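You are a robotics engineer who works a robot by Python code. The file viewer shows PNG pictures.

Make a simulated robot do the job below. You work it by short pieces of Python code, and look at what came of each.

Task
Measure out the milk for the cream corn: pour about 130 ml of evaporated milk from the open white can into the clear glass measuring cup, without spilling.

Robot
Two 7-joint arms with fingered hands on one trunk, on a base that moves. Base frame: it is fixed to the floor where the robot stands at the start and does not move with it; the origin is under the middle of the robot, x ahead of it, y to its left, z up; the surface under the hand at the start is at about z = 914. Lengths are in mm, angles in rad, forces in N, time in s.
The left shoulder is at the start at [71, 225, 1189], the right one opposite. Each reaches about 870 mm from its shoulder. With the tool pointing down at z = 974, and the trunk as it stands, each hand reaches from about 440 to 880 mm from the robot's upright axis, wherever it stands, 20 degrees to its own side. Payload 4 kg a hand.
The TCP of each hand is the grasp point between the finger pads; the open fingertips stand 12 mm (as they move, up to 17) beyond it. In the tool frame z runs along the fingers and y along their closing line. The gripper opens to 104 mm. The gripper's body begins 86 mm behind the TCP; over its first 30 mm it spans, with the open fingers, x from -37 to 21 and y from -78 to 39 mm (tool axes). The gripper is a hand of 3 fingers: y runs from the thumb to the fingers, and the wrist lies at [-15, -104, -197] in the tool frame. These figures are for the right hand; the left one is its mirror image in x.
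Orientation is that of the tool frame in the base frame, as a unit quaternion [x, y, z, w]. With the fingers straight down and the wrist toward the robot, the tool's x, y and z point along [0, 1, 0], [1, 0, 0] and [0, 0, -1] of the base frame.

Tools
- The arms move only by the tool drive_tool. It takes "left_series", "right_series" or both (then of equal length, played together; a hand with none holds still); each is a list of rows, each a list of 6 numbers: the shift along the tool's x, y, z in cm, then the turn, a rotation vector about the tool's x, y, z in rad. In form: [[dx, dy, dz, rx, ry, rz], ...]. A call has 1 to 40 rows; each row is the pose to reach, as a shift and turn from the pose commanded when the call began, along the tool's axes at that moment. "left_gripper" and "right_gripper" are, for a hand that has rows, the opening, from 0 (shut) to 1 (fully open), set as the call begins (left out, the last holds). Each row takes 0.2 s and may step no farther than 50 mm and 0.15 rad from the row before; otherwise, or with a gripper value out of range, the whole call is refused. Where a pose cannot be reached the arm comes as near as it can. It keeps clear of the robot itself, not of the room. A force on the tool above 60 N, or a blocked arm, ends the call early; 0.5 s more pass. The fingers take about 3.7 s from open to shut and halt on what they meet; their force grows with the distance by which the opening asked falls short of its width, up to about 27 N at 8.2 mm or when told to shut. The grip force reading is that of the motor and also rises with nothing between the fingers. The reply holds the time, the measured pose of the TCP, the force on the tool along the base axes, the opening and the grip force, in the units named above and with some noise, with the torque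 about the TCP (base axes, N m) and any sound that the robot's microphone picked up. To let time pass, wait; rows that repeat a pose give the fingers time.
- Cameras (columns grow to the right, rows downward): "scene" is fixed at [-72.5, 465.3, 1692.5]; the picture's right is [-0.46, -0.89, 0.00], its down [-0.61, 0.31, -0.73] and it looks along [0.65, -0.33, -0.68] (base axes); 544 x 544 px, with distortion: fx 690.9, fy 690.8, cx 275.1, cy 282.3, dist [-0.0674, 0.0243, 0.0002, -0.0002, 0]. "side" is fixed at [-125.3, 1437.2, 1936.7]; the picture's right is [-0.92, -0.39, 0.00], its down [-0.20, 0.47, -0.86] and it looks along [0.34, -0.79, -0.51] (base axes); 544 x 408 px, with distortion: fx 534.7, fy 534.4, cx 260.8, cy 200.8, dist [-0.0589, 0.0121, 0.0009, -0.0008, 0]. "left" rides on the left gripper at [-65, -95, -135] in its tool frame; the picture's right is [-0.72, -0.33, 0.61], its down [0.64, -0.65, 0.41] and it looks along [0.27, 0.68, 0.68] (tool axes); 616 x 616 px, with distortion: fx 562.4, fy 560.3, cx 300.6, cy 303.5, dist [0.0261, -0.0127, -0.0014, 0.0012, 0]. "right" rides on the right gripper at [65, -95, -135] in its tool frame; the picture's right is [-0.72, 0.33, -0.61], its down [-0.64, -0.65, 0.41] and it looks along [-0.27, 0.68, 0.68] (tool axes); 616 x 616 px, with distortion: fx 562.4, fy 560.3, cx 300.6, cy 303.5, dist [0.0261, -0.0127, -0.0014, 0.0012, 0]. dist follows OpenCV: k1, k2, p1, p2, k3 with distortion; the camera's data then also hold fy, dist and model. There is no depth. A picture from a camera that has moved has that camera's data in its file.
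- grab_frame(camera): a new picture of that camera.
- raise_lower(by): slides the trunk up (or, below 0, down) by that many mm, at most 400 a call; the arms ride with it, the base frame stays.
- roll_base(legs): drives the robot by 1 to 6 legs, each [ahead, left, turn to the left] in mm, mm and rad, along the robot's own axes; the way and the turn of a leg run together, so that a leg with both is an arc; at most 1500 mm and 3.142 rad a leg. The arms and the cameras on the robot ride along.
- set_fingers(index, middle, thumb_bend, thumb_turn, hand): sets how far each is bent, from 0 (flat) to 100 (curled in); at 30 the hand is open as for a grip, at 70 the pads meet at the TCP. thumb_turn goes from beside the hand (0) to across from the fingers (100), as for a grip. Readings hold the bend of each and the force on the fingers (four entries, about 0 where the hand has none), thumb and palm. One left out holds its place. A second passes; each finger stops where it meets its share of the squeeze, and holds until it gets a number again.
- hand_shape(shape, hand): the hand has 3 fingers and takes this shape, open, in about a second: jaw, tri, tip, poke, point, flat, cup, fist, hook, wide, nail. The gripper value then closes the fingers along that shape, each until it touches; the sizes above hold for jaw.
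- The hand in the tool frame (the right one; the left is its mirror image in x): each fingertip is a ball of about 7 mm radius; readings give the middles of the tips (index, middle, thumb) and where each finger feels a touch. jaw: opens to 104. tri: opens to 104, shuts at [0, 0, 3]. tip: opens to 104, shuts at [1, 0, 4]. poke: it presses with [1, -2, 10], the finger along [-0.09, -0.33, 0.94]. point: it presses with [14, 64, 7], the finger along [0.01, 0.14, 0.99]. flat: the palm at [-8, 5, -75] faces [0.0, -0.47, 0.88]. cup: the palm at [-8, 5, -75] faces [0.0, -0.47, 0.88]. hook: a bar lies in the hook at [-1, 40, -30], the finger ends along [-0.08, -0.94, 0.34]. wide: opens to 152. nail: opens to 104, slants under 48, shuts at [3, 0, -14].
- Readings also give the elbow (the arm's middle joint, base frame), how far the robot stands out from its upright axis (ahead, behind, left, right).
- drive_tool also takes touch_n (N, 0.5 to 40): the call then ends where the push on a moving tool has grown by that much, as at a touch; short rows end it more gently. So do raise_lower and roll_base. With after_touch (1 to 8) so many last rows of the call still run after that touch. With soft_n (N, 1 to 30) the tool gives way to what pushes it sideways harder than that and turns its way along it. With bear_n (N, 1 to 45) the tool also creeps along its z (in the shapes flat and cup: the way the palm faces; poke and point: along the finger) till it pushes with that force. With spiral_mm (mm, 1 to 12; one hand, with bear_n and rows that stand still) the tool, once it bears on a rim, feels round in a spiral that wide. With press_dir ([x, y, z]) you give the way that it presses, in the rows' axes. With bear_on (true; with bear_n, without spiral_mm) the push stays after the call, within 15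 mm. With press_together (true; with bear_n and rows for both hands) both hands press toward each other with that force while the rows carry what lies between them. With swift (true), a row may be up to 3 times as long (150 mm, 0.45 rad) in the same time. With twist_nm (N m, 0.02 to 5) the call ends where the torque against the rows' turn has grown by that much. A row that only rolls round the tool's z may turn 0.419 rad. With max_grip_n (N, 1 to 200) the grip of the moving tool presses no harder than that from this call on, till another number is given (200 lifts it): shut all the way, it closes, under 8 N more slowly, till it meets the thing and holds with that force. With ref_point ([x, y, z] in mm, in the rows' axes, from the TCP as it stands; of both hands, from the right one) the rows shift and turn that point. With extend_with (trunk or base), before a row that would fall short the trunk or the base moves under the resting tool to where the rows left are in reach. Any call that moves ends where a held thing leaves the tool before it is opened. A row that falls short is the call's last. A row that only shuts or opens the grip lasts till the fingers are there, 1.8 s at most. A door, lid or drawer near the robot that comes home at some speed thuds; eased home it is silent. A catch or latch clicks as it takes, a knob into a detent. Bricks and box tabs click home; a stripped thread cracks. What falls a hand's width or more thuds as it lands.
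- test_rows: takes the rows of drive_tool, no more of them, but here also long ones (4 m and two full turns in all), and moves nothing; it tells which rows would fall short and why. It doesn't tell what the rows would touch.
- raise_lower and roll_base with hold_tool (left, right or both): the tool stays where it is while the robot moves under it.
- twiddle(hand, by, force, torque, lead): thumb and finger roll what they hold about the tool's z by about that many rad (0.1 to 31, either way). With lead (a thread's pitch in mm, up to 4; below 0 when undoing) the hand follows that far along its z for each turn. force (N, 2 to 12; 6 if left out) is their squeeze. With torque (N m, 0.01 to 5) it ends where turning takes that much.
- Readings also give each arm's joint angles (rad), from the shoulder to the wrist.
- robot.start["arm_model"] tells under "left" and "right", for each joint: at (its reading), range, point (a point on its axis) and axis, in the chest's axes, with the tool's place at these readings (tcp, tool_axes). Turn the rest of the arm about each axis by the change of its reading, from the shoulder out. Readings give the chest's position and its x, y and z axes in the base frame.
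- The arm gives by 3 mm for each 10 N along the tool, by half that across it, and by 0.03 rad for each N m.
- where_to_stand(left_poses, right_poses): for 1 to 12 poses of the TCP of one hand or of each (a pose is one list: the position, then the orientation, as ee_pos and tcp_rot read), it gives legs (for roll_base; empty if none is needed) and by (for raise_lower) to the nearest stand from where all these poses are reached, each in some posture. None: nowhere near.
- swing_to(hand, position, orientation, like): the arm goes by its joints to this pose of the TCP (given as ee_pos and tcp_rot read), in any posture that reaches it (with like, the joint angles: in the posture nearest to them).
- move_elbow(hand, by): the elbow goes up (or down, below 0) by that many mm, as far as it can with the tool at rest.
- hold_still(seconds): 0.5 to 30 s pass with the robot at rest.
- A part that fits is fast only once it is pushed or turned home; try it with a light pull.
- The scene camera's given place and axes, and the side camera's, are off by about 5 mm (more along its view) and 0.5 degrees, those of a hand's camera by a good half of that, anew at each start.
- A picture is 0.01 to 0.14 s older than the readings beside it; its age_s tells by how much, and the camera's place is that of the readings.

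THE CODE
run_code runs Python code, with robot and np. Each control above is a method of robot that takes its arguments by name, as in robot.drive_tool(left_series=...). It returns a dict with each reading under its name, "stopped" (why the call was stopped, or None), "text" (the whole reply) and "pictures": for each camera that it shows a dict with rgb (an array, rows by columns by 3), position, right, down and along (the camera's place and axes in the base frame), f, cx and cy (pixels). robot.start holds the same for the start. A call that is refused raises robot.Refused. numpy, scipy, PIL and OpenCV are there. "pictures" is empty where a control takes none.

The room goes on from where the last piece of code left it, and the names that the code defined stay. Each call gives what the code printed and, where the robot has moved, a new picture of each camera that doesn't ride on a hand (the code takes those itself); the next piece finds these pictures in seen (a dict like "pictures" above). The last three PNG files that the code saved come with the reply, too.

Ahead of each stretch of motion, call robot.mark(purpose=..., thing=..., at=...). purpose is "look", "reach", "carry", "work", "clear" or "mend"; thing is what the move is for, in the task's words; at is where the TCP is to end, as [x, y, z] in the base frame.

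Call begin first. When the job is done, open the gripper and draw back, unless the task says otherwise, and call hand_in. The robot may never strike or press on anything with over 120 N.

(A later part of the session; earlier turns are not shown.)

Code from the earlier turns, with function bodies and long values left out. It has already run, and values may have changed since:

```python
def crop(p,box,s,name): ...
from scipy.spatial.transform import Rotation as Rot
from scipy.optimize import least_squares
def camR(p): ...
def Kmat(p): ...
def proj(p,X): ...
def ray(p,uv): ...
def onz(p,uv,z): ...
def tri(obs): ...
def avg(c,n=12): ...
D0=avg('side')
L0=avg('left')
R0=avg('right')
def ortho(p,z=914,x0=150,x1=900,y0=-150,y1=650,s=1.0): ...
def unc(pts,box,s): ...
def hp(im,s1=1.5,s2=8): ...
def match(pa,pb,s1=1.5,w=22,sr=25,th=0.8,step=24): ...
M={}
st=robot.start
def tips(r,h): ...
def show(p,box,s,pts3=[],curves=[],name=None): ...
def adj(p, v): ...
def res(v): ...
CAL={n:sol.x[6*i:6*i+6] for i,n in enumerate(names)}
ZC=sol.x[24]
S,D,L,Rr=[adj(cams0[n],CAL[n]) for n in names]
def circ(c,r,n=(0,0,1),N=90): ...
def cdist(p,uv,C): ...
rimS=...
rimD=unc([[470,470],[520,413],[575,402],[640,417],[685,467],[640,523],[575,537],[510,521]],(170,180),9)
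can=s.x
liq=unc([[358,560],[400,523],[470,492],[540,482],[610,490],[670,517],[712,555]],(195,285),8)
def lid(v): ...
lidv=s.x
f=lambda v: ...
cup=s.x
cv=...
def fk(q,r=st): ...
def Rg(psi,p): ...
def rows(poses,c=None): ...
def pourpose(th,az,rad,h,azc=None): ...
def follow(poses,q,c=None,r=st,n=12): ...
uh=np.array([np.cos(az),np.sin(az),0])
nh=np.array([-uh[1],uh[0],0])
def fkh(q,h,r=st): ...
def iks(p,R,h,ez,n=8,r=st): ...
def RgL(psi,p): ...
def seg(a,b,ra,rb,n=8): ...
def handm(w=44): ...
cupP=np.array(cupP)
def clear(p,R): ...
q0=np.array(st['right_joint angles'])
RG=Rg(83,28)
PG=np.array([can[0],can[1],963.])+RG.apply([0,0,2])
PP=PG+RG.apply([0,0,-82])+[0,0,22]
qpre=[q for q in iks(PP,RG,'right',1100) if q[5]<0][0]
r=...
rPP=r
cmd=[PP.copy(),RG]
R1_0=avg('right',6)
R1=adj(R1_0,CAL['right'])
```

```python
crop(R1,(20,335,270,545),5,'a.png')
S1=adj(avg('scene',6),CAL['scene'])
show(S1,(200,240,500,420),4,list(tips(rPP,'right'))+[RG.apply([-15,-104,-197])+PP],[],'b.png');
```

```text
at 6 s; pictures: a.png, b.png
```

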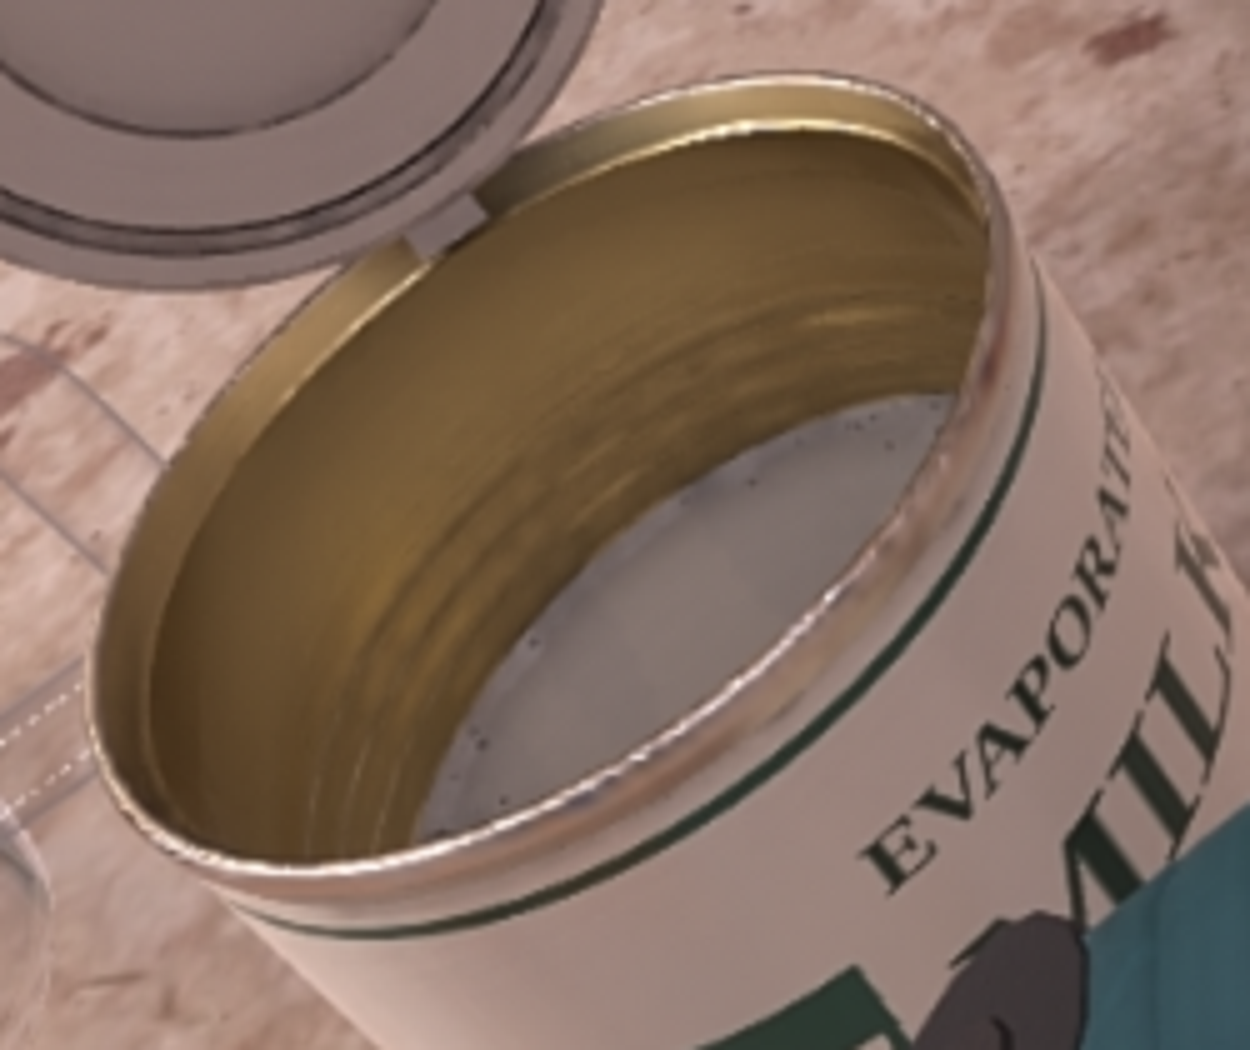

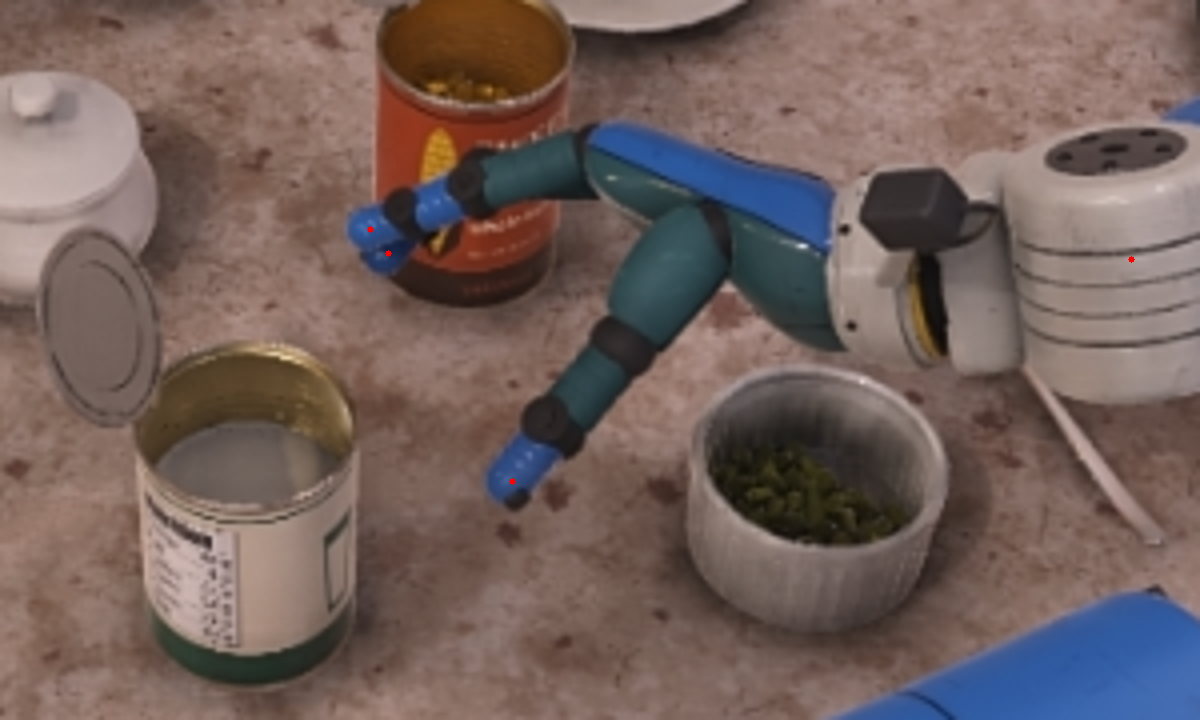

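```python
rimR=unc([[86,690],[107,575],[165,465],[240,370],[330,277],[520,145],[630,97],[780,70],[880,83],[955,130],[1000,210]],(20,335),5)
rimRn=unc([[200,862],[320,872],[450,848],[600,783],[720,698],[830,600]],(20,335),5)
ledge=unc([[148,700],[165,590],[225,475],[300,385],[400,287],[550,190],[650,150],[790,126],[900,138]],(20,335),5)
liqR=unc([[414,830],[440,755],[490,672],[560,590],[640,520],[730,460],[820,415],[930,393]],(20,335),5)
def f(v):
    c=v[:3];o=v[4:7]
    return np.r_[cdist(S,rimS,circ(c+o,v[3]+.3))/.5,cdist(D,rimD,circ(c+o,v[3]+.3))/.7,cdist(R1,rimR,circ(c,v[3])),cdist(R1,rimRn,circ(c,v[3]-.6)),o/1.0]
s=least_squares(f,np.r_[can,0,0,0]);print(s.x,s.fun.std());can2=s.x[:4];oS=s.x[4:]
s=least_squares(lambda v:cdist(R1,ledge,circ([can2[0],can2[1],v[0]],v[1])),[1009,35]);print('ledge',s.x,s.fun.std())
s=least_squares(lambda v:np.r_[cdist(R1,liqR,circ([can2[0],can2[1],v[0]],v[1])),2*cdist(S,liq,circ(np.array([can2[0],can2[1],v[0]])+oS,v[1]))],[975,35]);print('liq',s.x,s.fun)
for ri in (35.5,36,36.5):
    s=least_squares(lambda v:cdist(R1,liqR,circ([can2[0],can2[1],v[0]],ri)),[975]);print(ri,can2[2]-s.x,s.fun.std())
hg=onz(R1,unc([458,238],(20,335),5),can2[2]-3.5)[0];print('hinge az',np.degrees(np.arctan2(*(hg-can2[:3])[1::-1])))
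def Vrem(th,ri=36.0,H=96,head=0):
    x=np.linspace(-ri,ri,2001);t=np.radians(th)
    d=np.clip(H+head/np.cos(t)-(ri-x)*np.tan(t),0,H);return (d*2*np.sqrt(ri**2-x**2)).sum()*(x[1]-x[0])/1000
V0=np.pi*36**2*(96-38.3)/1000;print(V0)
for th in range(44,72,2): print(th,[round(V0-Vrem(th,head=h)) for h in (0,1,2,3)])
```

```text
[ 476.1934  204.6303 1017.3752   37.1234   -0.8776    0.5279   -2.0603] 0.868919998742849
ledge [1013.4251   35.0058] 0.7428991836798544
liq [977.2275  36.4022] [-1.3411 -0.2897 -0.1121 -0.1968 -0.2588  0.0155  0.9567  0.4327 -0.5638 -0.2436  0.0812  0.5307  0.9675  0.6561  0.0235]
35.5 [39.3975] 0.5720600799351856
36 [39.8476] 0.5879719920006182
36.5 [40.3] 0.6192944027003534
hinge az 45.78322840408254
234.92578536132186
44 [-14, -20, -26, -31]
46 [-4, -10, -16, -22]
48 [7, 1, -5, -11]
50 [19, 12, 6, 0]
52 [32, 25, 19, 12]
54 [46, 39, 32, 25]
56 [60, 54, 47, 40]
58 [75, 68, 61, 54]
60 [90, 83, 76, 69]
62 [104, 97, 90, 83]
64 [117, 111, 104, 98]
66 [131, 124, 118, 111]
68 [143, 137, 131, 125]
70 [155, 149, 143, 137]
at 6 s; pictures: none, as the robot has not moved
```

```python
can=np.array([476.0,204.8,1015.8,37.1]);cup[2]=1014.5
PG=np.array([can[0],can[1],963.])+RG.apply([0,0,2])
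def ss(t): return t*t*(3-2*t)
def line(p1,R1_,n,c=None):
    p0,R0_=c or cmd;rv=(R0_.inv()*R1_).as_rotvec()
    return [(p0+(p1-p0)*ss(t),R0_*Rot.from_rotvec(rv*ss(t))) for t in np.linspace(0,1,n+1)[1:]]
def brief(r): print('\n'.join(l for l in r['text'].split('\n') if not l.startswith(('left_','stands','chest axes','robot x','trunk'))))
def go(poses,**k):
    r=robot.drive_tool(right_series=rows(poses),**k)
    if r['stopped'] is None: cmd[:]=[poses[-1][0].copy(),poses[-1][1]]
    else: cmd[:]=[np.array(r['right_ee_pos'],float),Rot.from_quat(r['right_tcp_rot'])];print('STOPPED',r['stopped'])
    return r
def err(r): print('pose err',np.array(r['right_ee_pos'])-cmd[0],np.degrees((Rot.from_quat(r['right_tcp_rot'])*cmd[1].inv()).as_rotvec()))
ps=line(PG,RG,9)
t=robot.test_rows(right_series=rows(ps+[(PG+[0,0,40],RG),pourpose(30,166,45,45,130),pourpose(44,166,32,38,130),pourpose(72,166,26,24,130)]));print(t['text'])
if 'fall short' not in t['text'] or 'no row' in t['text']:
    r=go(ps);brief(r);err(r)
    R2=adj(robot.grab_frame(camera='right')['pictures']['right'],CAL['right'])
    show(R2,(0,0,616,616),1.5,[],[circ(can[:3],can[3]),circ([can[0],can[1],ZC],can[3])],'a.png')
    show(adj(robot.grab_frame(camera='scene')['pictures']['scene'],CAL['scene']),(180,270,480,480),4,[],[],'b.png')
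```

```text
every row is in reach
right fingertips at the last pose, as now bent (base frame): [[569.0, 402.0, 1094.0], [583.0, 394.0, 1095.0], [528.0, 327.0, 1014.0]]
t: 8.0
right_ee_pos: [475.7, 207.7, 962.2]
right_tcp_rot: [0.642, 0.569, 0.386, -0.339]
right_contact_force: [-0.3, 0.9, -0.3]
right_wrist_torque: [0.0, 0.0, 0.0]
right_gripper_width: 103.5
right_gripper_force: 0.1
right_shape: jaw
right_bend: [30.0, 30.0, 30.0, 97.0]
right_finger forces: [0.1, 0.1, 0.0, 0.0, 0.1, 0.0]
right_fingertips: [[6.2, 58.2, 3.1], [-10.7, 59.0, 4.1], [0.2, -59.4, 1.9]]
right_joint angles: [0.988, 0.424, -1.316, 1.988, -0.037, -1.028, 2.503]
right_elbow: [358.6, -284.7, 1037.4]
right joints allow a turn about the tool's z of: [1.92, -1.047]
chest position: [2.7, 3.0, 1189.3]
pose err [-0.5152  1.1473  0.1389] [-0.1965 -0.2063 -0.0366]
at 8 s; pictures: scene, side, a.png, b.png
```

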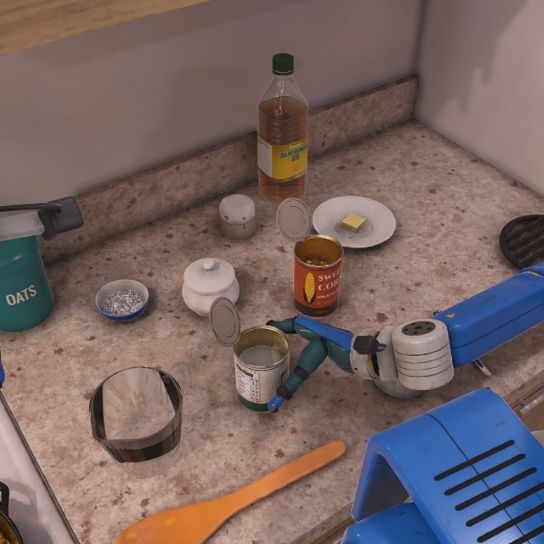

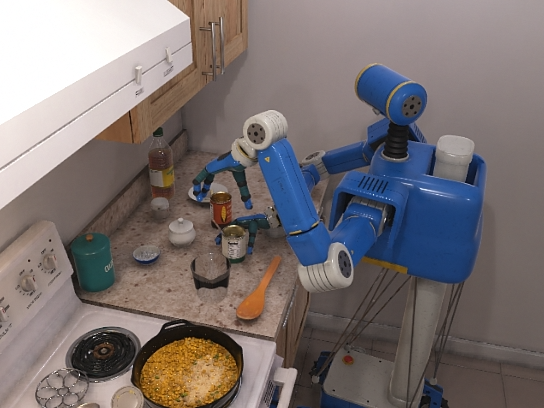

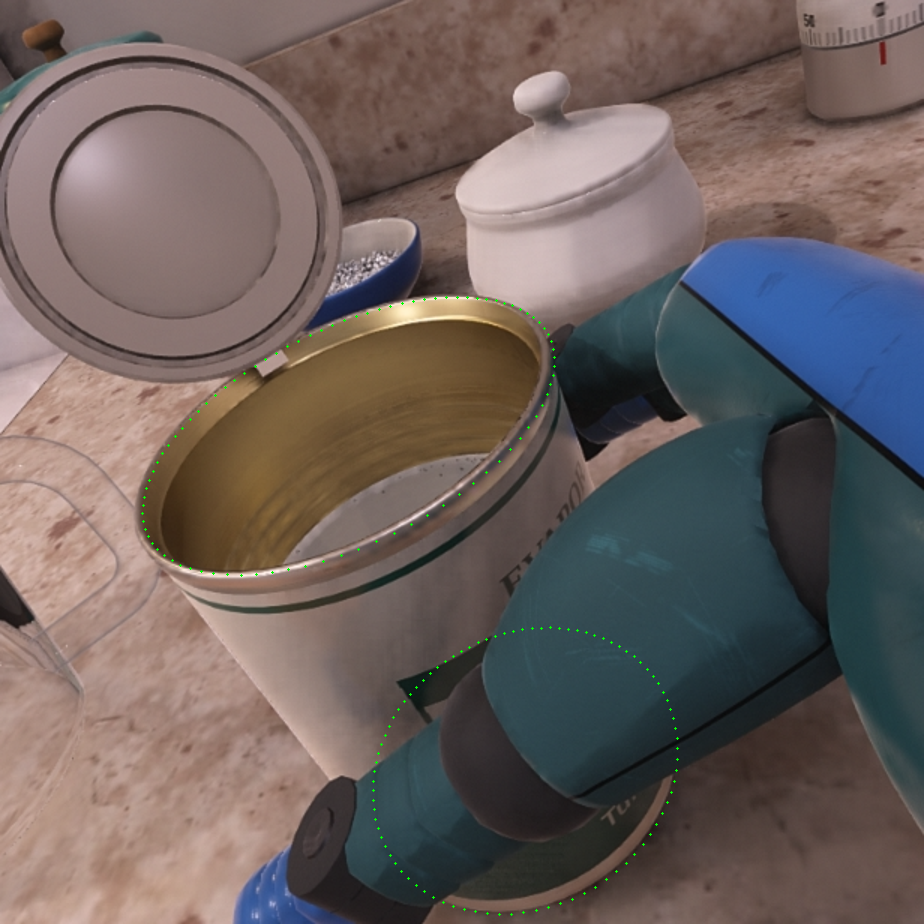

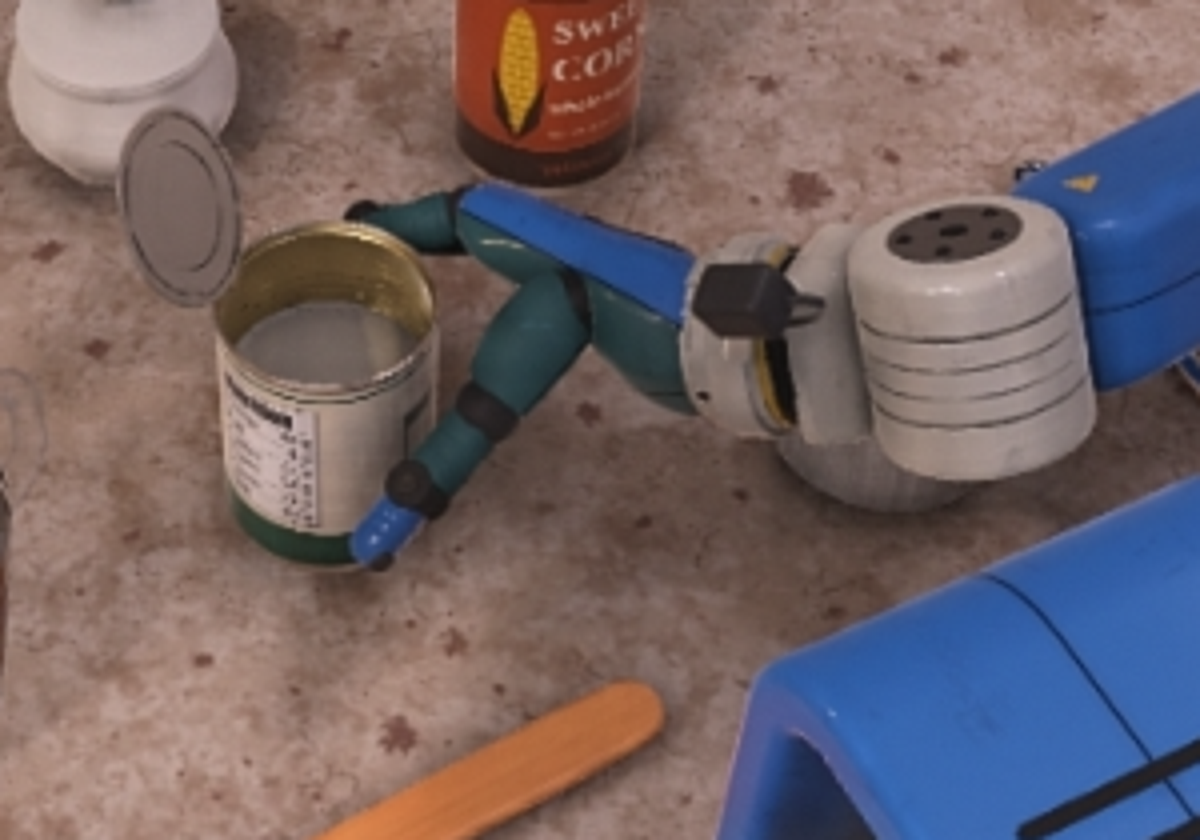

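```python
R2=adj(avg('right',6),CAL['right']);rG0=r
r=go([(PG,RG)]*3,right_gripper=0.0,max_grip_n=22);brief(r);err(r);rG=r
R3=adj(avg('right',4),CAL['right'])
show(R3,(0,0,616,616),1.5,[],[circ(can[:3],can[3]),circ([can[0],can[1],ZC],can[3])],'a.png');
```

```text
t: 10.2
right_ee_pos: [475.8, 207.6, 962.3]
right_tcp_rot: [0.642, 0.569, 0.386, -0.339]
right_contact_force: [0.4, 0.7, -0.9]
right_mean force: [0.24, -0.01, 0.05]
right_wrist_torque: [0.0, -0.02, 0.01]
right_gripper_width: 61.5
right_gripper_force: 22.1
right_shape: jaw
right_bend: [45.0, 44.0, 48.0, 99.0]
right_finger forces: [13.4, 8.2, 0.0, 0.0, 21.7, 0.1]
right_fingertips: [[6.1, 39.8, 4.9], [-10.6, 40.6, 4.2], [-0.3, -38.3, 3.0]]
right_touch: [[4.8, 36.1, 1.5], [-11.1, 36.3, 4.1], [-0.4, -34.5, 3.3]]
right_joint angles: [0.988, 0.424, -1.316, 1.988, -0.037, -1.028, 2.503]
right_elbow: [360.4, -284.9, 1037.0]
right joints allow a turn about the tool's z of: [1.92, -1.047]
chest position: [2.8, 3.0, 1189.3]
pose err [-0.4152  1.0473  0.2389] [-0.1965 -0.2063 -0.0366]
at 10 s; pictures: scene, side, a.png
```

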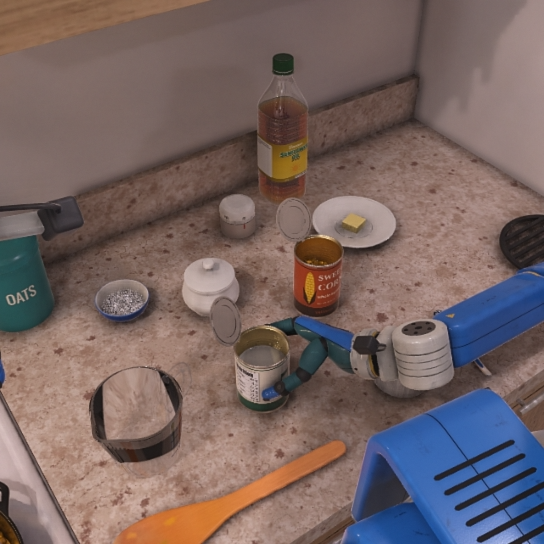

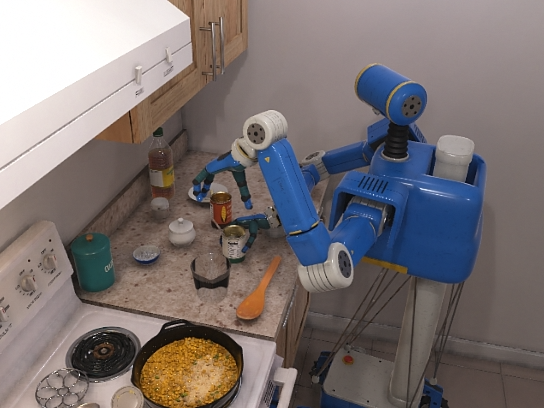

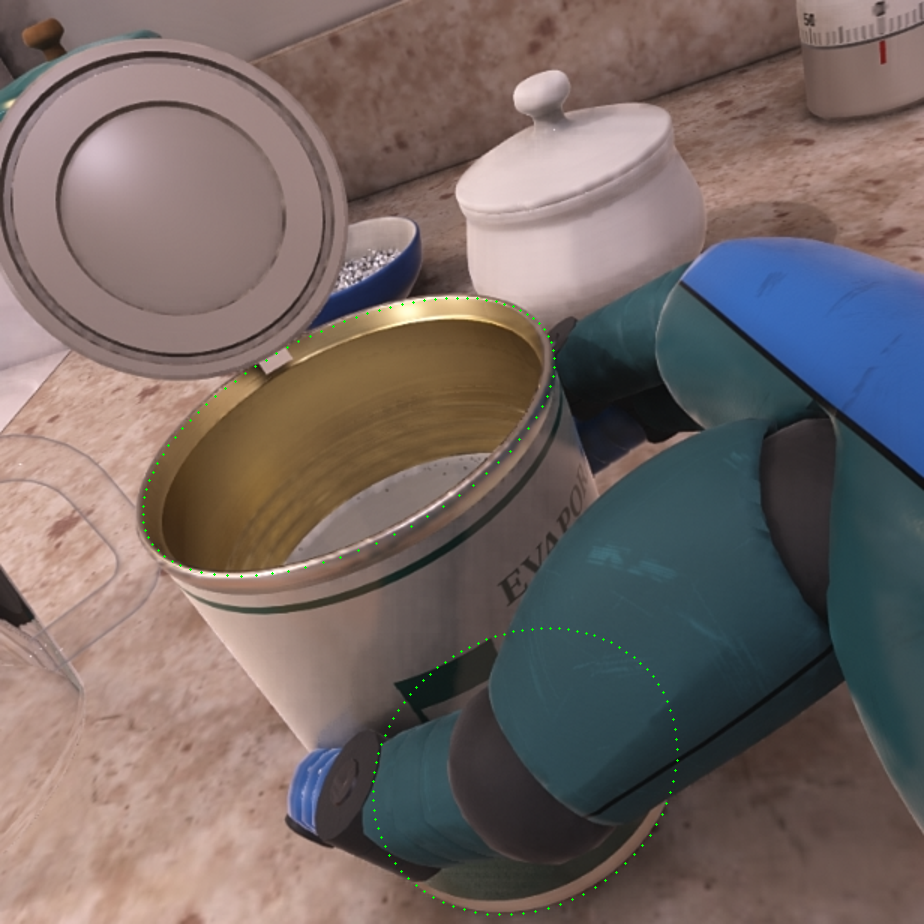

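```python
lidv=np.array([np.radians(44.5),np.radians(62),34,2.]);cupP[:,2]+=1
AZ,AZC=166,130
def pp(th):
    rad=np.interp(th,[30,38,46,56,68],[42,35,30,27,25]);h=np.interp(th,[30,38,46,56,68,75],[50,46,40,32,24,21])
    return pourpose(th,AZ,rad,h,AZC)
def bez(Pts,t):
    Pts=[np.array(p,float) for p in Pts]
    while len(Pts)>1: Pts=[a*(1-t)+b*t for a,b in zip(Pts[:-1],Pts[1:])]
    return Pts[0]
def carry(n,th1=38):
    pe,Re=pp(th1);out=[]
    for t in np.linspace(0,1,n+1):
        s_=ss(t);p=bez([PG,PG+[0,0,95],[530,205,1095],[590,300,1095],pe],s_)
        yaw=(AZ-AZC)*ss(np.clip((t-.15)/.75,0,1));th=th1*ss(np.clip((t-.45)/.55,0,1))
        uc=np.array([np.cos(np.radians(AZC)),np.sin(np.radians(AZC)),0])
        out.append((p,Rot.from_euler('z',yaw,degrees=True)*Rot.from_rotvec(np.cross([0,0,1],uc)*np.radians(th))*RG))
    return out
ps=carry(24)
print((ps[-1][1]*pp(38)[1].inv()).magnitude())
for p,R_ in ps: print(p.round(),[float(a) for a in clear(p,R_)])
print([[float(a) for a in clear(*pp(th))] for th in (42,46,50,56,62,68,72)])
print(robot.test_rows(right_series=rows(ps[1:]+[pp(t) for t in (46,54,62,70)]))['text'])
```

```text
1.5075136265974306e-16
[476. 207. 962.] [75.6, 52.3, 50.7]
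[476. 207. 964.] [75.4, 52.3, 51.8]
[476. 207. 969.] [75.2, 52.3, 54.9]
[477. 207. 978.] [75.6, 52.1, 59.9]
[478. 207. 988.] [77.3, 51.7, 66.6]
[ 480.  207. 1000.] [78.3, 50.8, 74.8]
[ 483.  208. 1013.] [80.8, 49.2, 83.8]
[ 488.  209. 1026.] [84.4, 46.7, 92.9]
[ 494.  212. 1039.] [88.0, 44.6, 101.8]
[ 502.  216. 1050.] [91.4, 41.5, 110.1]
[ 511.  222. 1060.] [89.9, 39.7, 117.4]
[ 520.  229. 1068.] [87.4, 37.3, 123.2]
[ 530.  239. 1074.] [83.6, 36.4, 126.4]
[ 539.  250. 1077.] [78.3, 34.9, 127.7]
[ 548.  263. 1079.] [71.9, 31.8, 127.2]
[ 555.  277. 1078.] [64.5, 29.6, 125.4]
[ 561.  292. 1076.] [56.2, 29.3, 118.9]
[ 564.  306. 1072.] [46.6, 31.6, 110.4]
[ 566.  319. 1067.] [37.5, 35.1, 100.9]
[ 566.  331. 1061.] [30.0, 35.0, 91.0]
[ 565.  341. 1055.] [24.1, 28.4, 81.4]
[ 562.  349. 1049.] [21.0, 21.7, 72.6]
[ 560.  355. 1044.] [14.5, 16.0, 65.6]
[ 559.  358. 1041.] [10.6, 12.1, 60.9]
[ 558.  360. 1040.] [9.3, 10.7, 59.2]
[[9.6, 10.3, 56.6], [9.7, 9.7, 54.1], [10.9, 9.8, 51.0], [12.3, 9.5, 46.0], [14.1, 10.0, 41.0], [15.5, 10.1, 35.3], [17.0, 11.2, 32.1]]
every row is in reach
right fingertips at the last pose, as now bent (base frame): [[562.0, 391.0, 1078.0], [577.0, 382.0, 1078.0], [535.0, 341.0, 1025.0]]
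at 10 s; pictures: scene, side
```

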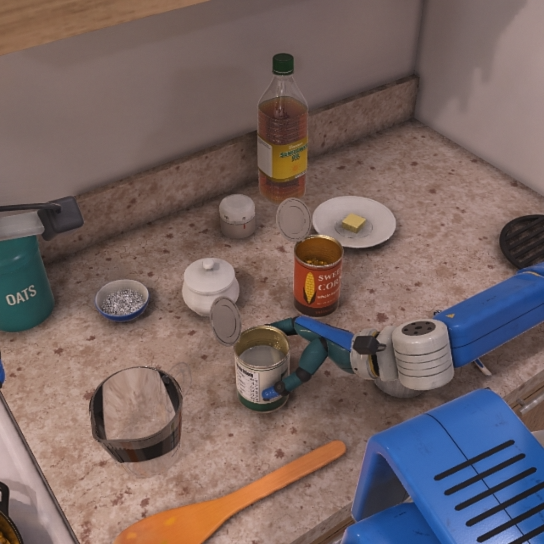

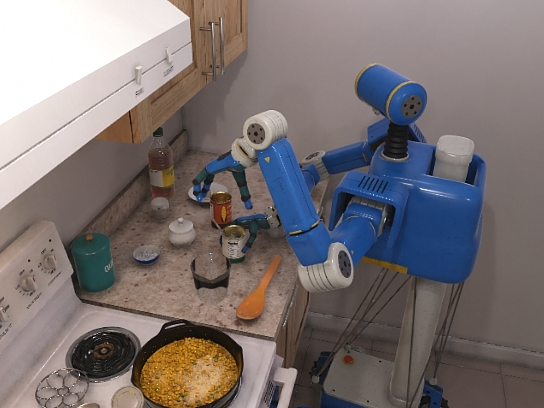

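```python
robot.mark(purpose='carry',thing='open white can to the glass measuring cup',at=[float(a) for a in ps[-1][0]])
r=go(ps[1:]);brief(r);err(r)
rW0=robot.hold_still(seconds=3);brief(rW0)
def cancurves(r,lv=None):
    p=np.array(r['right_ee_pos']);Q=Rot.from_quat(r['right_tcp_rot'])*Rot.from_quat(rG['right_tcp_rot']).inv()
    return [Q.apply(C-rG['right_ee_pos'])+p for C in (circ(can[:3],can[3]),circ([can[0],can[1],ZC],can[3]))]
R4=adj(avg('right',4),CAL['right']);S4=adj(avg('scene',6),CAL['scene']);D4=adj(avg('side',6),CAL['side'])
cc=cancurves(rW0)+[circ(cup[:3],cup[3])]
show(R4,(0,0,616,616),1.5,[],cc,'a.png');show(S4,(30,240,290,490),4,[],cc,'b.png');show(D4,(150,190,280,310),8,[],[],'c.png');
```

```text
t: 16.1
right_ee_pos: [558.3, 358.4, 1040.4]
right_tcp_rot: [0.366, 0.858, 0.325, -0.154]
right_contact_force: [0.3, -1.1, -3.0]
right_wrist_torque: [0.02, 0.03, -0.02]
right_gripper_width: 59.7
right_gripper_force: 21.5
right_shape: jaw
right_bend: [46.0, 44.0, 49.0, 100.0]
right_finger forces: [13.5, 8.3, 0.1, 0.0, 23.5, 0.1]
right_fingertips: [[6.3, 38.4, 3.7], [-11.3, 40.5, 3.8], [-0.5, -38.1, 3.3]]
right_touch: [[5.5, 35.9, 0.6], [-11.3, 36.4, 3.7], [0.1, -34.1, 3.2]]
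right_joint angles: [1.597, 0.15, -1.468, 1.218, 0.579, -0.276, 1.665]
right_elbow: [400.6, -141.9, 1193.1]
right joints allow a turn about the tool's z of: [1.222, -1.047]
chest position: [2.7, 3.8, 1184.5]
pose err [ 0.3463 -1.2923  0.1473] [-0.0559  0.3586 -0.1715]
t: 19.1
right_ee_pos: [558.2, 358.4, 1040.5]
right_tcp_rot: [0.365, 0.858, 0.326, -0.155]
right_contact_force: [0.7, -0.5, -3.4]
right_mean force: [0.08, -0.03, -2.68]
right_wrist_torque: [0.05, 0.06, 0.02]
right_gripper_width: 59.7
right_gripper_force: 22.5
right_shape: jaw
right_bend: [46.0, 44.0, 49.0, 100.0]
right_finger forces: [13.4, 8.4, 0.0, 0.0, 23.6, 0.0]
right_fingertips: [[6.3, 38.4, 3.7], [-11.3, 40.5, 3.8], [-0.5, -38.1, 3.3]]
right_touch: [[4.6, 34.9, 1.5], [-11.4, 35.3, 4.4], [0.3, -33.5, 2.6]]
right_joint angles: [1.597, 0.15, -1.468, 1.218, 0.579, -0.276, 1.665]
right_elbow: [398.2, -141.8, 1192.8]
chest position: [2.7, 3.7, 1184.5]
at 19 s; pictures: scene, side, a.png, b.png, c.png
```

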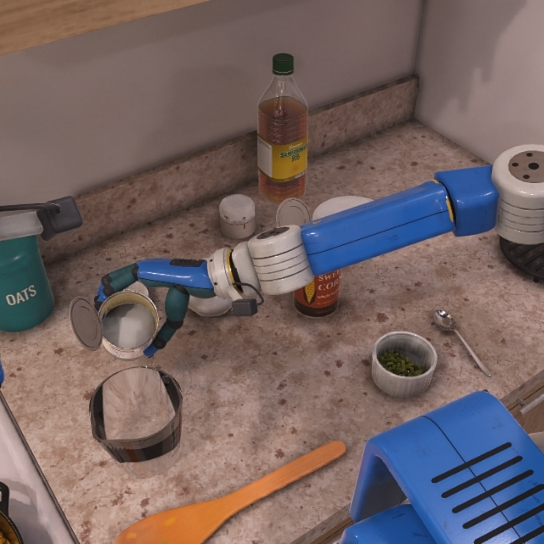

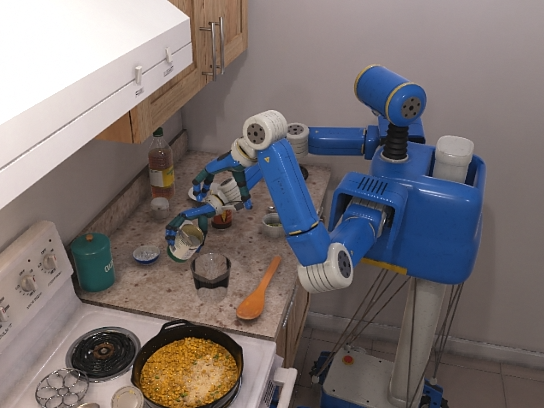

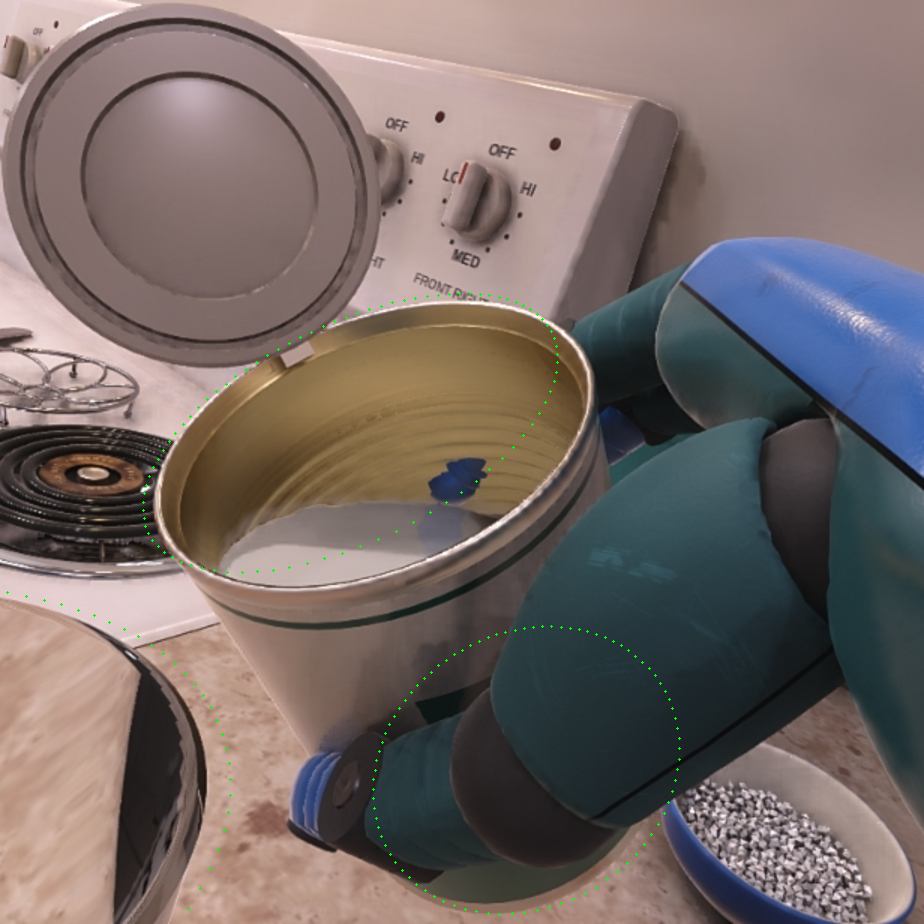

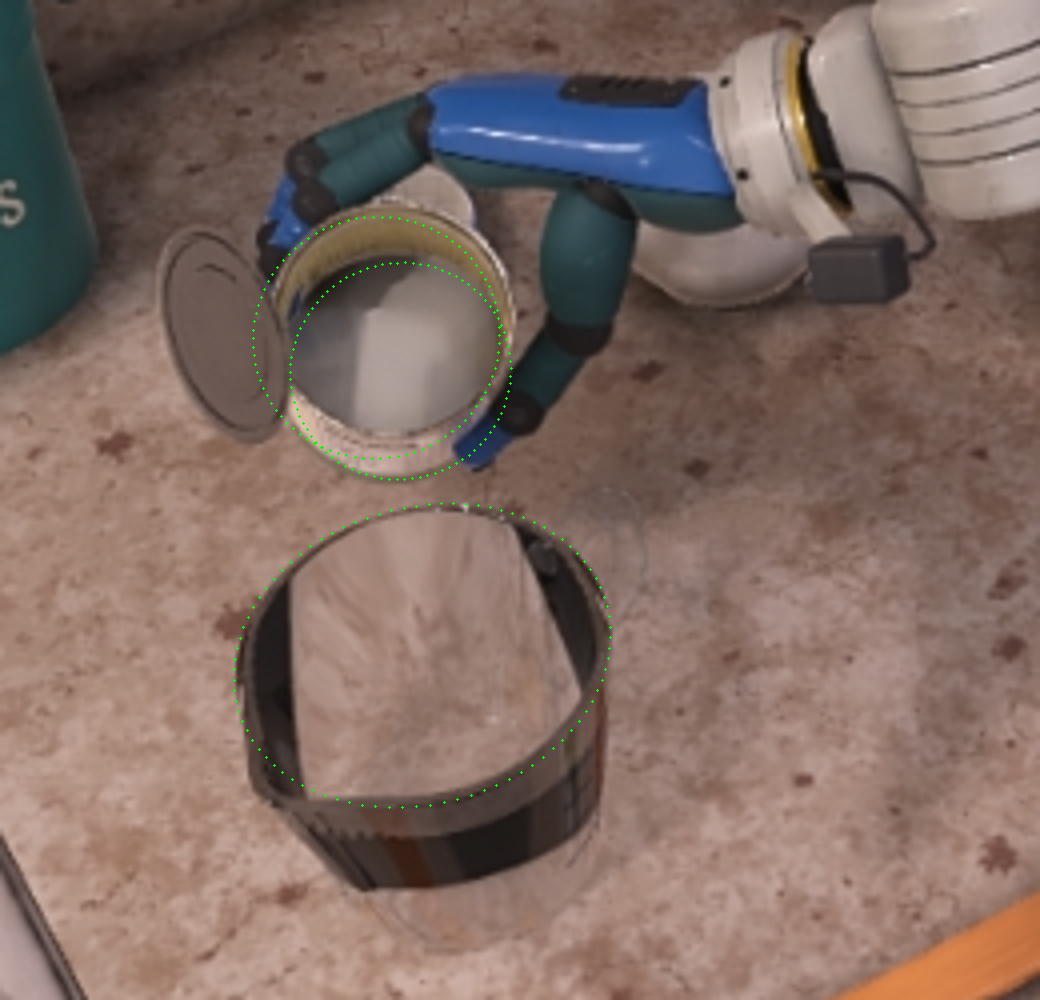

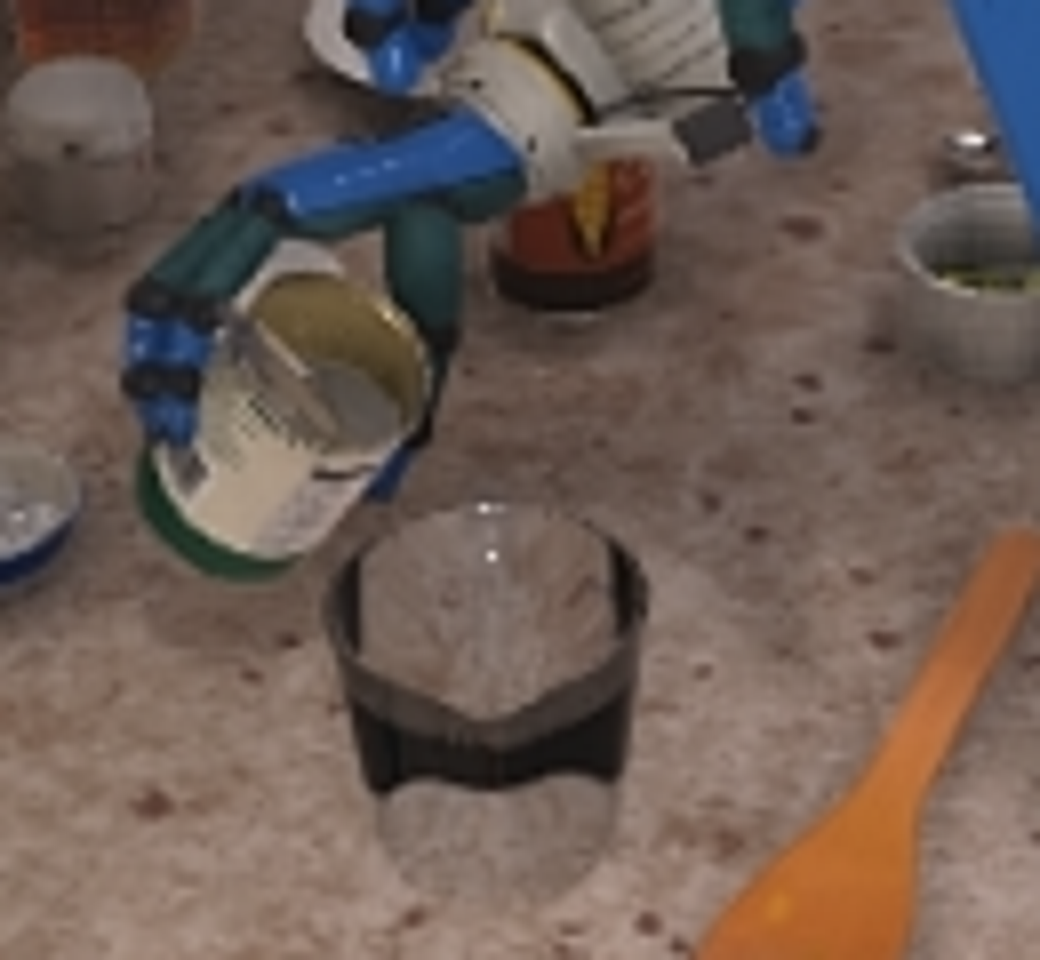

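```python
from scipy.ndimage import map_coordinates,gaussian_filter
def gray(p): return gaussian_filter(np.log(p['rgb'][...,0].astype(float)+10),.7)
def snap(p,C,kind,w=5,G=None):
    G=gray(p) if G is None else G
    U=proj(p,C);T=np.gradient(U,axis=0);T/=np.linalg.norm(T,axis=1)[:,None];N=np.c_[-T[:,1],T[:,0]]
    ts=np.arange(-w,w+.01,.1);out=[]
    for u,n in zip(U,N):
        if min(u)<w+3 or max(u)>G.shape[0]-w-4: continue
        g=lambda o:map_coordinates(G,[u[1]+(ts+o)*n[1],u[0]+(ts+o)*n[0]],order=1)
        sc=np.minimum(g(-3),g(3))-(g(-.7)+g(0)+g(.7))/3 if kind=='dark' else abs(g(1)-g(-1))
        i=sc.argmax()
        if sc[i]>.08 and 0<i<len(ts)-1: out.append(u+ts[i]*n)
    return np.array(out).reshape(-1,2)
def arc(c,r,a0,a1,n=30):
    a=np.radians(np.linspace(a0,a1,n));return np.array(c)+r*np.c_[np.cos(a),np.sin(a),0*a]
u15=lambda P_:unc(P_,(0,0),1.5)
# upright picture R3
g3=u15([[200,599],[250,610],[300,606],[370,586],[440,549],[500,500],[540,450],[553,415]])
rim3=u15([[138,515],[150,465],[190,410],[235,372],[330,320],[400,299],[460,295],[520,310],[548,340]])
bot3=u15([[420,885],[470,908],[520,912],[580,895],[630,865],[665,820]])
li3=u15([[60,205],[85,133],[165,101],[250,135],[286,215],[262,285],[190,314],[100,283]])
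lo3=u15([[160,40],[260,65],[325,135],[348,220],[325,305],[200,379],[100,362],[30,305],[30,100]])
def lidc(v,r):
    az,el=v[3:5];n=np.array([-np.cos(az)*np.sin(el),-np.sin(az)*np.sin(el),np.cos(el)]);return circ(v[:3],r,n)
def model(v):
    c=v[:3];return dict(rim=circ(c,37.1),green=circ(c-[0,0,v[3]],36.6),bot=circ(c-[0,0,v[4]],37.0),li=lidc(v[5:10],v[10]),lo=lidc(v[5:10],35.))
lc=lid(lidv).mean(0)
v=np.r_[can[:3],8,101,lc,lidv[:2],20]
obs3=dict(rim=rim3,green=g3,bot=bot3,li=li3,lo=lo3)
f=lambda v:np.concatenate([cdist(R3,obs3[k],C) for k,C in model(v).items()])
s=least_squares(f,v);print(s.x,s.fun.std());mv=s.x
def vis(v):
    c=v[:3];return dict(rim=[(arc(c,37.1,65,135,16),'edge'),(arc(c,37.1,-25,25,12),'edge')],green=[(arc(c-[0,0,v[3]],36.6,150,275,30),'dark')],bot=[(arc(c-[0,0,v[4]],37,200,250,14),'edge')],li=[(lidc(v[5:10],v[10])[::2],'dark')],lo=[(lidc(v[5:10],35.)[::2],'edge')])
obs3={k:np.vstack([snap(R3,C,kd,2) for C,kd in l]) for k,l in vis(mv).items()}
s=least_squares(f,mv,loss='soft_l1',f_scale=.5);print(s.x,s.fun.std());mv=s.x;MOD=model(mv)
PGm=np.array(rG['right_ee_pos']);RGm=Rot.from_quat(rG['right_tcp_rot'])
def mvp(C,x): return Rot.from_rotvec(x[3:]).apply(C-PGm)+PGm+x[:3]
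def asR3(p): q=dict(R3);q['rgb']=p['rgb'];return q
def fitx(q,obs,x):
    s=least_squares(lambda x:np.concatenate([cdist(q,obs[k],mvp(MOD[k],x)) for k in obs if len(obs[k])]),x,loss='soft_l1',f_scale=.5,x_scale=[1,1,1,.02,.02,.02]);return s.x,np.median(abs(s.fun)),len(s.fun)
def track(p,x,ws=(10,6,3,2)):
    q=asR3(p);G=gray(q)
    for w in ws:
        obs={k:np.vstack([snap(q,mvp(C,x),kd,w,G) for C,kd in l]) for k,l in vis(mv).items() if w<4 or k in('green','li')}
        x,e,n=fitx(q,obs,x)
    print('in-hand shift',RGm.inv().apply(x[:3]).round(1),'turn',np.degrees(RGm.inv().apply(x[3:])).round(2),'err',round(e,2),n);return x
obs4=dict(rim=u15([[155,505],[175,440],[235,378],[380,308],[470,299],[540,315],[590,365]]),green=u15([[230,614],[300,627],[400,611],[500,560],[570,495],[597,440]]),bot=u15([[420,890],[500,915],[570,895],[620,855]]),li=u15([[83,180],[115,102],[192,73],[280,108],[317,195],[290,270],[215,298],[120,265]]),lo=u15([[190,3],[300,42],[380,190],[230,367],[70,305],[3,165]]))
x4,e,n=fitx(asR3(R4),obs4,np.zeros(6));print(x4,e)
x4=track(R4,x4,(3,2))
def world(C,x,r): return (Rot.from_quat(r['right_tcp_rot'])*RGm.inv()).apply(mvp(C,x)-PGm)+r['right_ee_pos']
def state(x,r):
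    C=world(circ(can[:3],36,N=360),x,r);ax=world(np.array([[0,0,1.],[0,0,0]]),x,r);ax=ax[0]-ax[1];lip=C[C[:,2].argmin()]
    th=np.degrees(np.arccos(ax[2]));print('tilt',round(th,2),'az',np.degrees(np.arctan2(ax[1],ax[0])).round(1),'lip-cup',(lip-cup[:3]).round(1));return th
state(x4,rW0)
show(asR3(R4),(0,0,616,616),1.5,[],[mvp(C,x4) for C in MOD.values()],'a.png')
show(S4,(50,270,210,420),6,[],[world(C,x4,rW0) for C in MOD.values()],'b.png')
show(D4,(150,200,250,300),8,[],[world(C,x4,rW0) for C in MOD.values()],'c.png');
```

```text
[ 476.201   205.6075 1016.6944    8.1862  104.6364  517.704   245.1888 1045.0015    0.6881    1.0396   22.2188] 1.7375629412817832
[ 476.1775  205.4163 1016.6796    8.263   103.469   515.3264  243.8054 1045.8637    0.7718    1.0498   21.6071] 0.530957721286553
[-0.383  -1.1775 -0.8934  0.0797 -0.0306 -0.0465] 0.7437344219344064
in-hand shift [-1.2 -0.5  0.8] turn [-1.84  5.83  0.36] err 0.36 125
tilt 34.09 az 174.3 lip-cup [ 36.5 -19.8  49.8]
at 19 s; pictures: a.png, b.png, c.png
```

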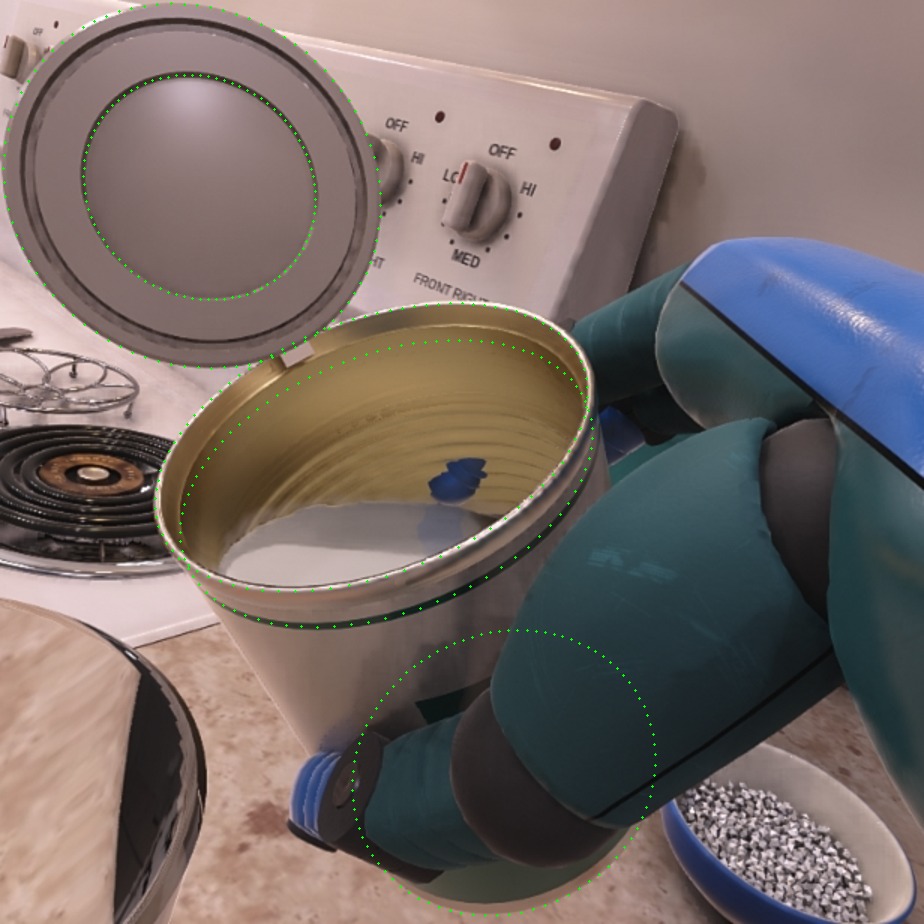

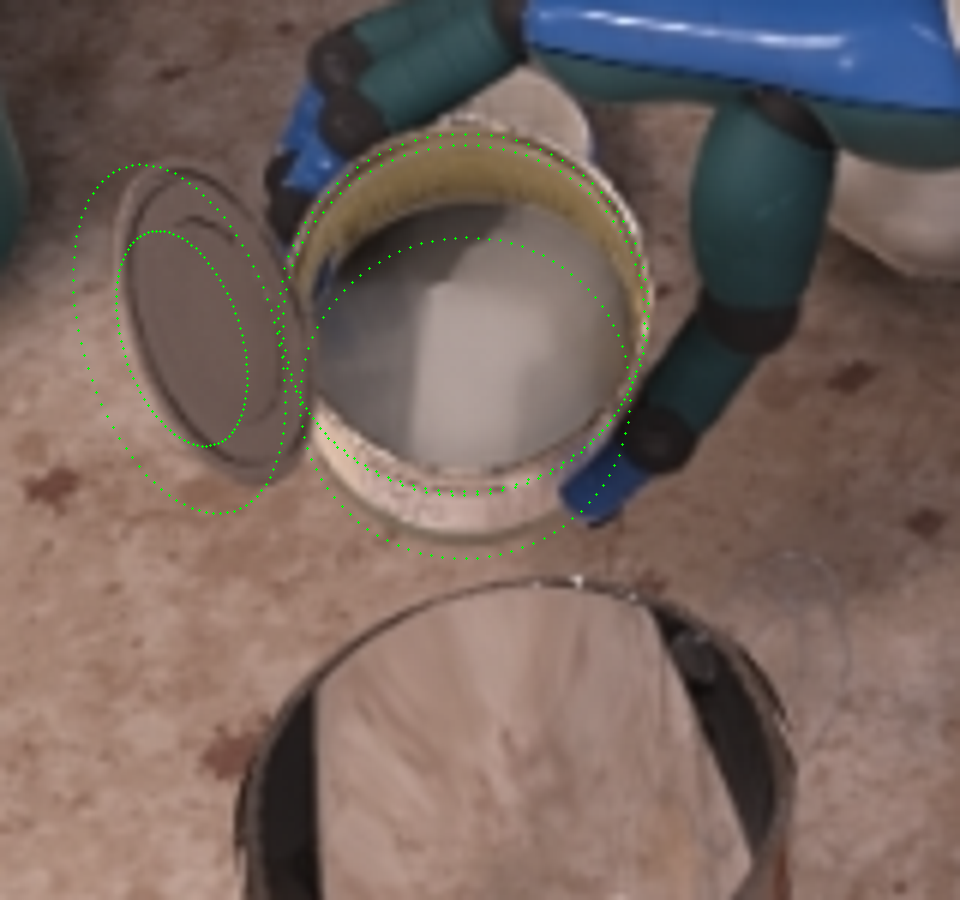

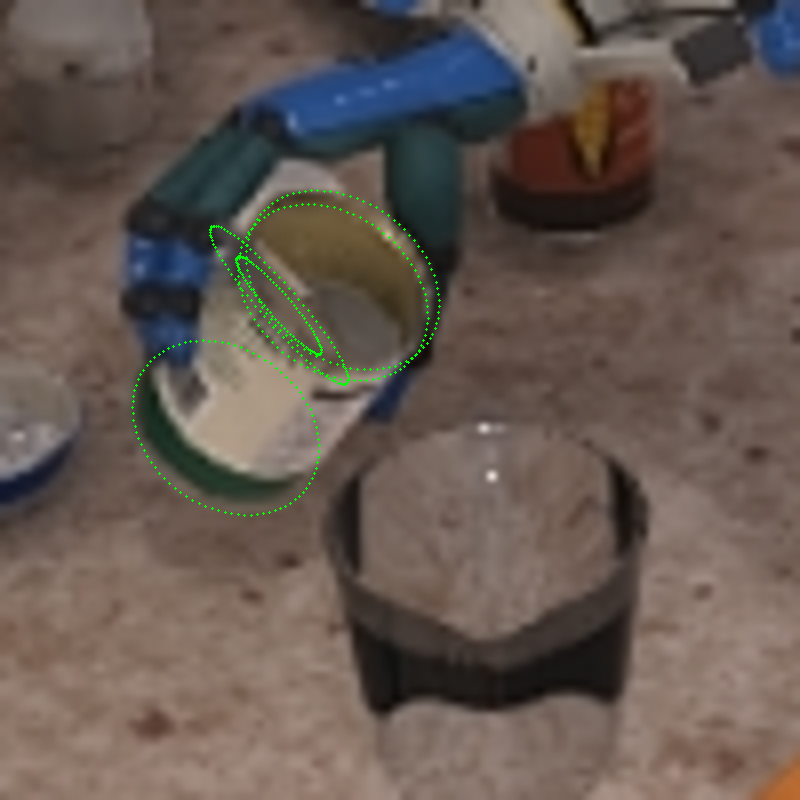

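```python
print(rW0.get('left_mean force'),rG.get('left_mean force'))
def raw(p,v):
    q=dict(p);Rm=camR(p).T@Rot.from_rotvec(-v[3:]).as_matrix();q['position']=p['position']-Rm@v[:3];q['right'],q['down'],q['along']=Rm.T;return q
CAL0={k:v.copy() for k,v in CAL.items()}
R2_0,R3_0,R4_0=[raw(p,CAL0['right']) for p in (R2,R3,R4)]
MM=[('side',D0,M['side']),('left',L0,[m for m in M['left'] if np.linalg.norm(m[2]-np.median([k[2] for k in M['left']],0))<6]),('right',R0,[m for m in M['right'] if np.linalg.norm(m[2]-np.median([k[2] for k in M['right']],0))<6])]
for pa,p0 in ((R1,R1_0),(R2,R2_0),(R4,R4_0)):
    m=match(S,pa,s1=1.5,w=16,sr=14,th=.8,step=16);print(len(m),np.median([k[2] for k in m],0) if m else '')
    if m: MM.append(('right',p0,m))
def snapall(p,x): 
    q=asR3(p);return {k:np.vstack([snap(q,mvp(C,x),kd,2) for C,kd in l]) for k,l in vis(mv).items()}
x2=track(R2,np.zeros(6),(6,3,2));o2=snapall(R2,x2);o4=snapall(R4,x4)
crop(S4,(60,280,180,370),10,'a.png');crop(R4,(0,380,200,616),5,'b.png');crop(R3,(240,500,480,616),5,'c.png')
```

```text
[0.0, -0.11, -0.02] [-0.08, -0.02, 0.0]
26 [5.4696 3.0222 0.    ]
18 [1.5792 3.1965 0.    ]
0 
in-hand shift [ 0.  -0.3 -0.4] turn [ 0.46 -0.59 -0.51] err 0.39 129
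at 19 s; pictures: a.png, b.png, c.png
```

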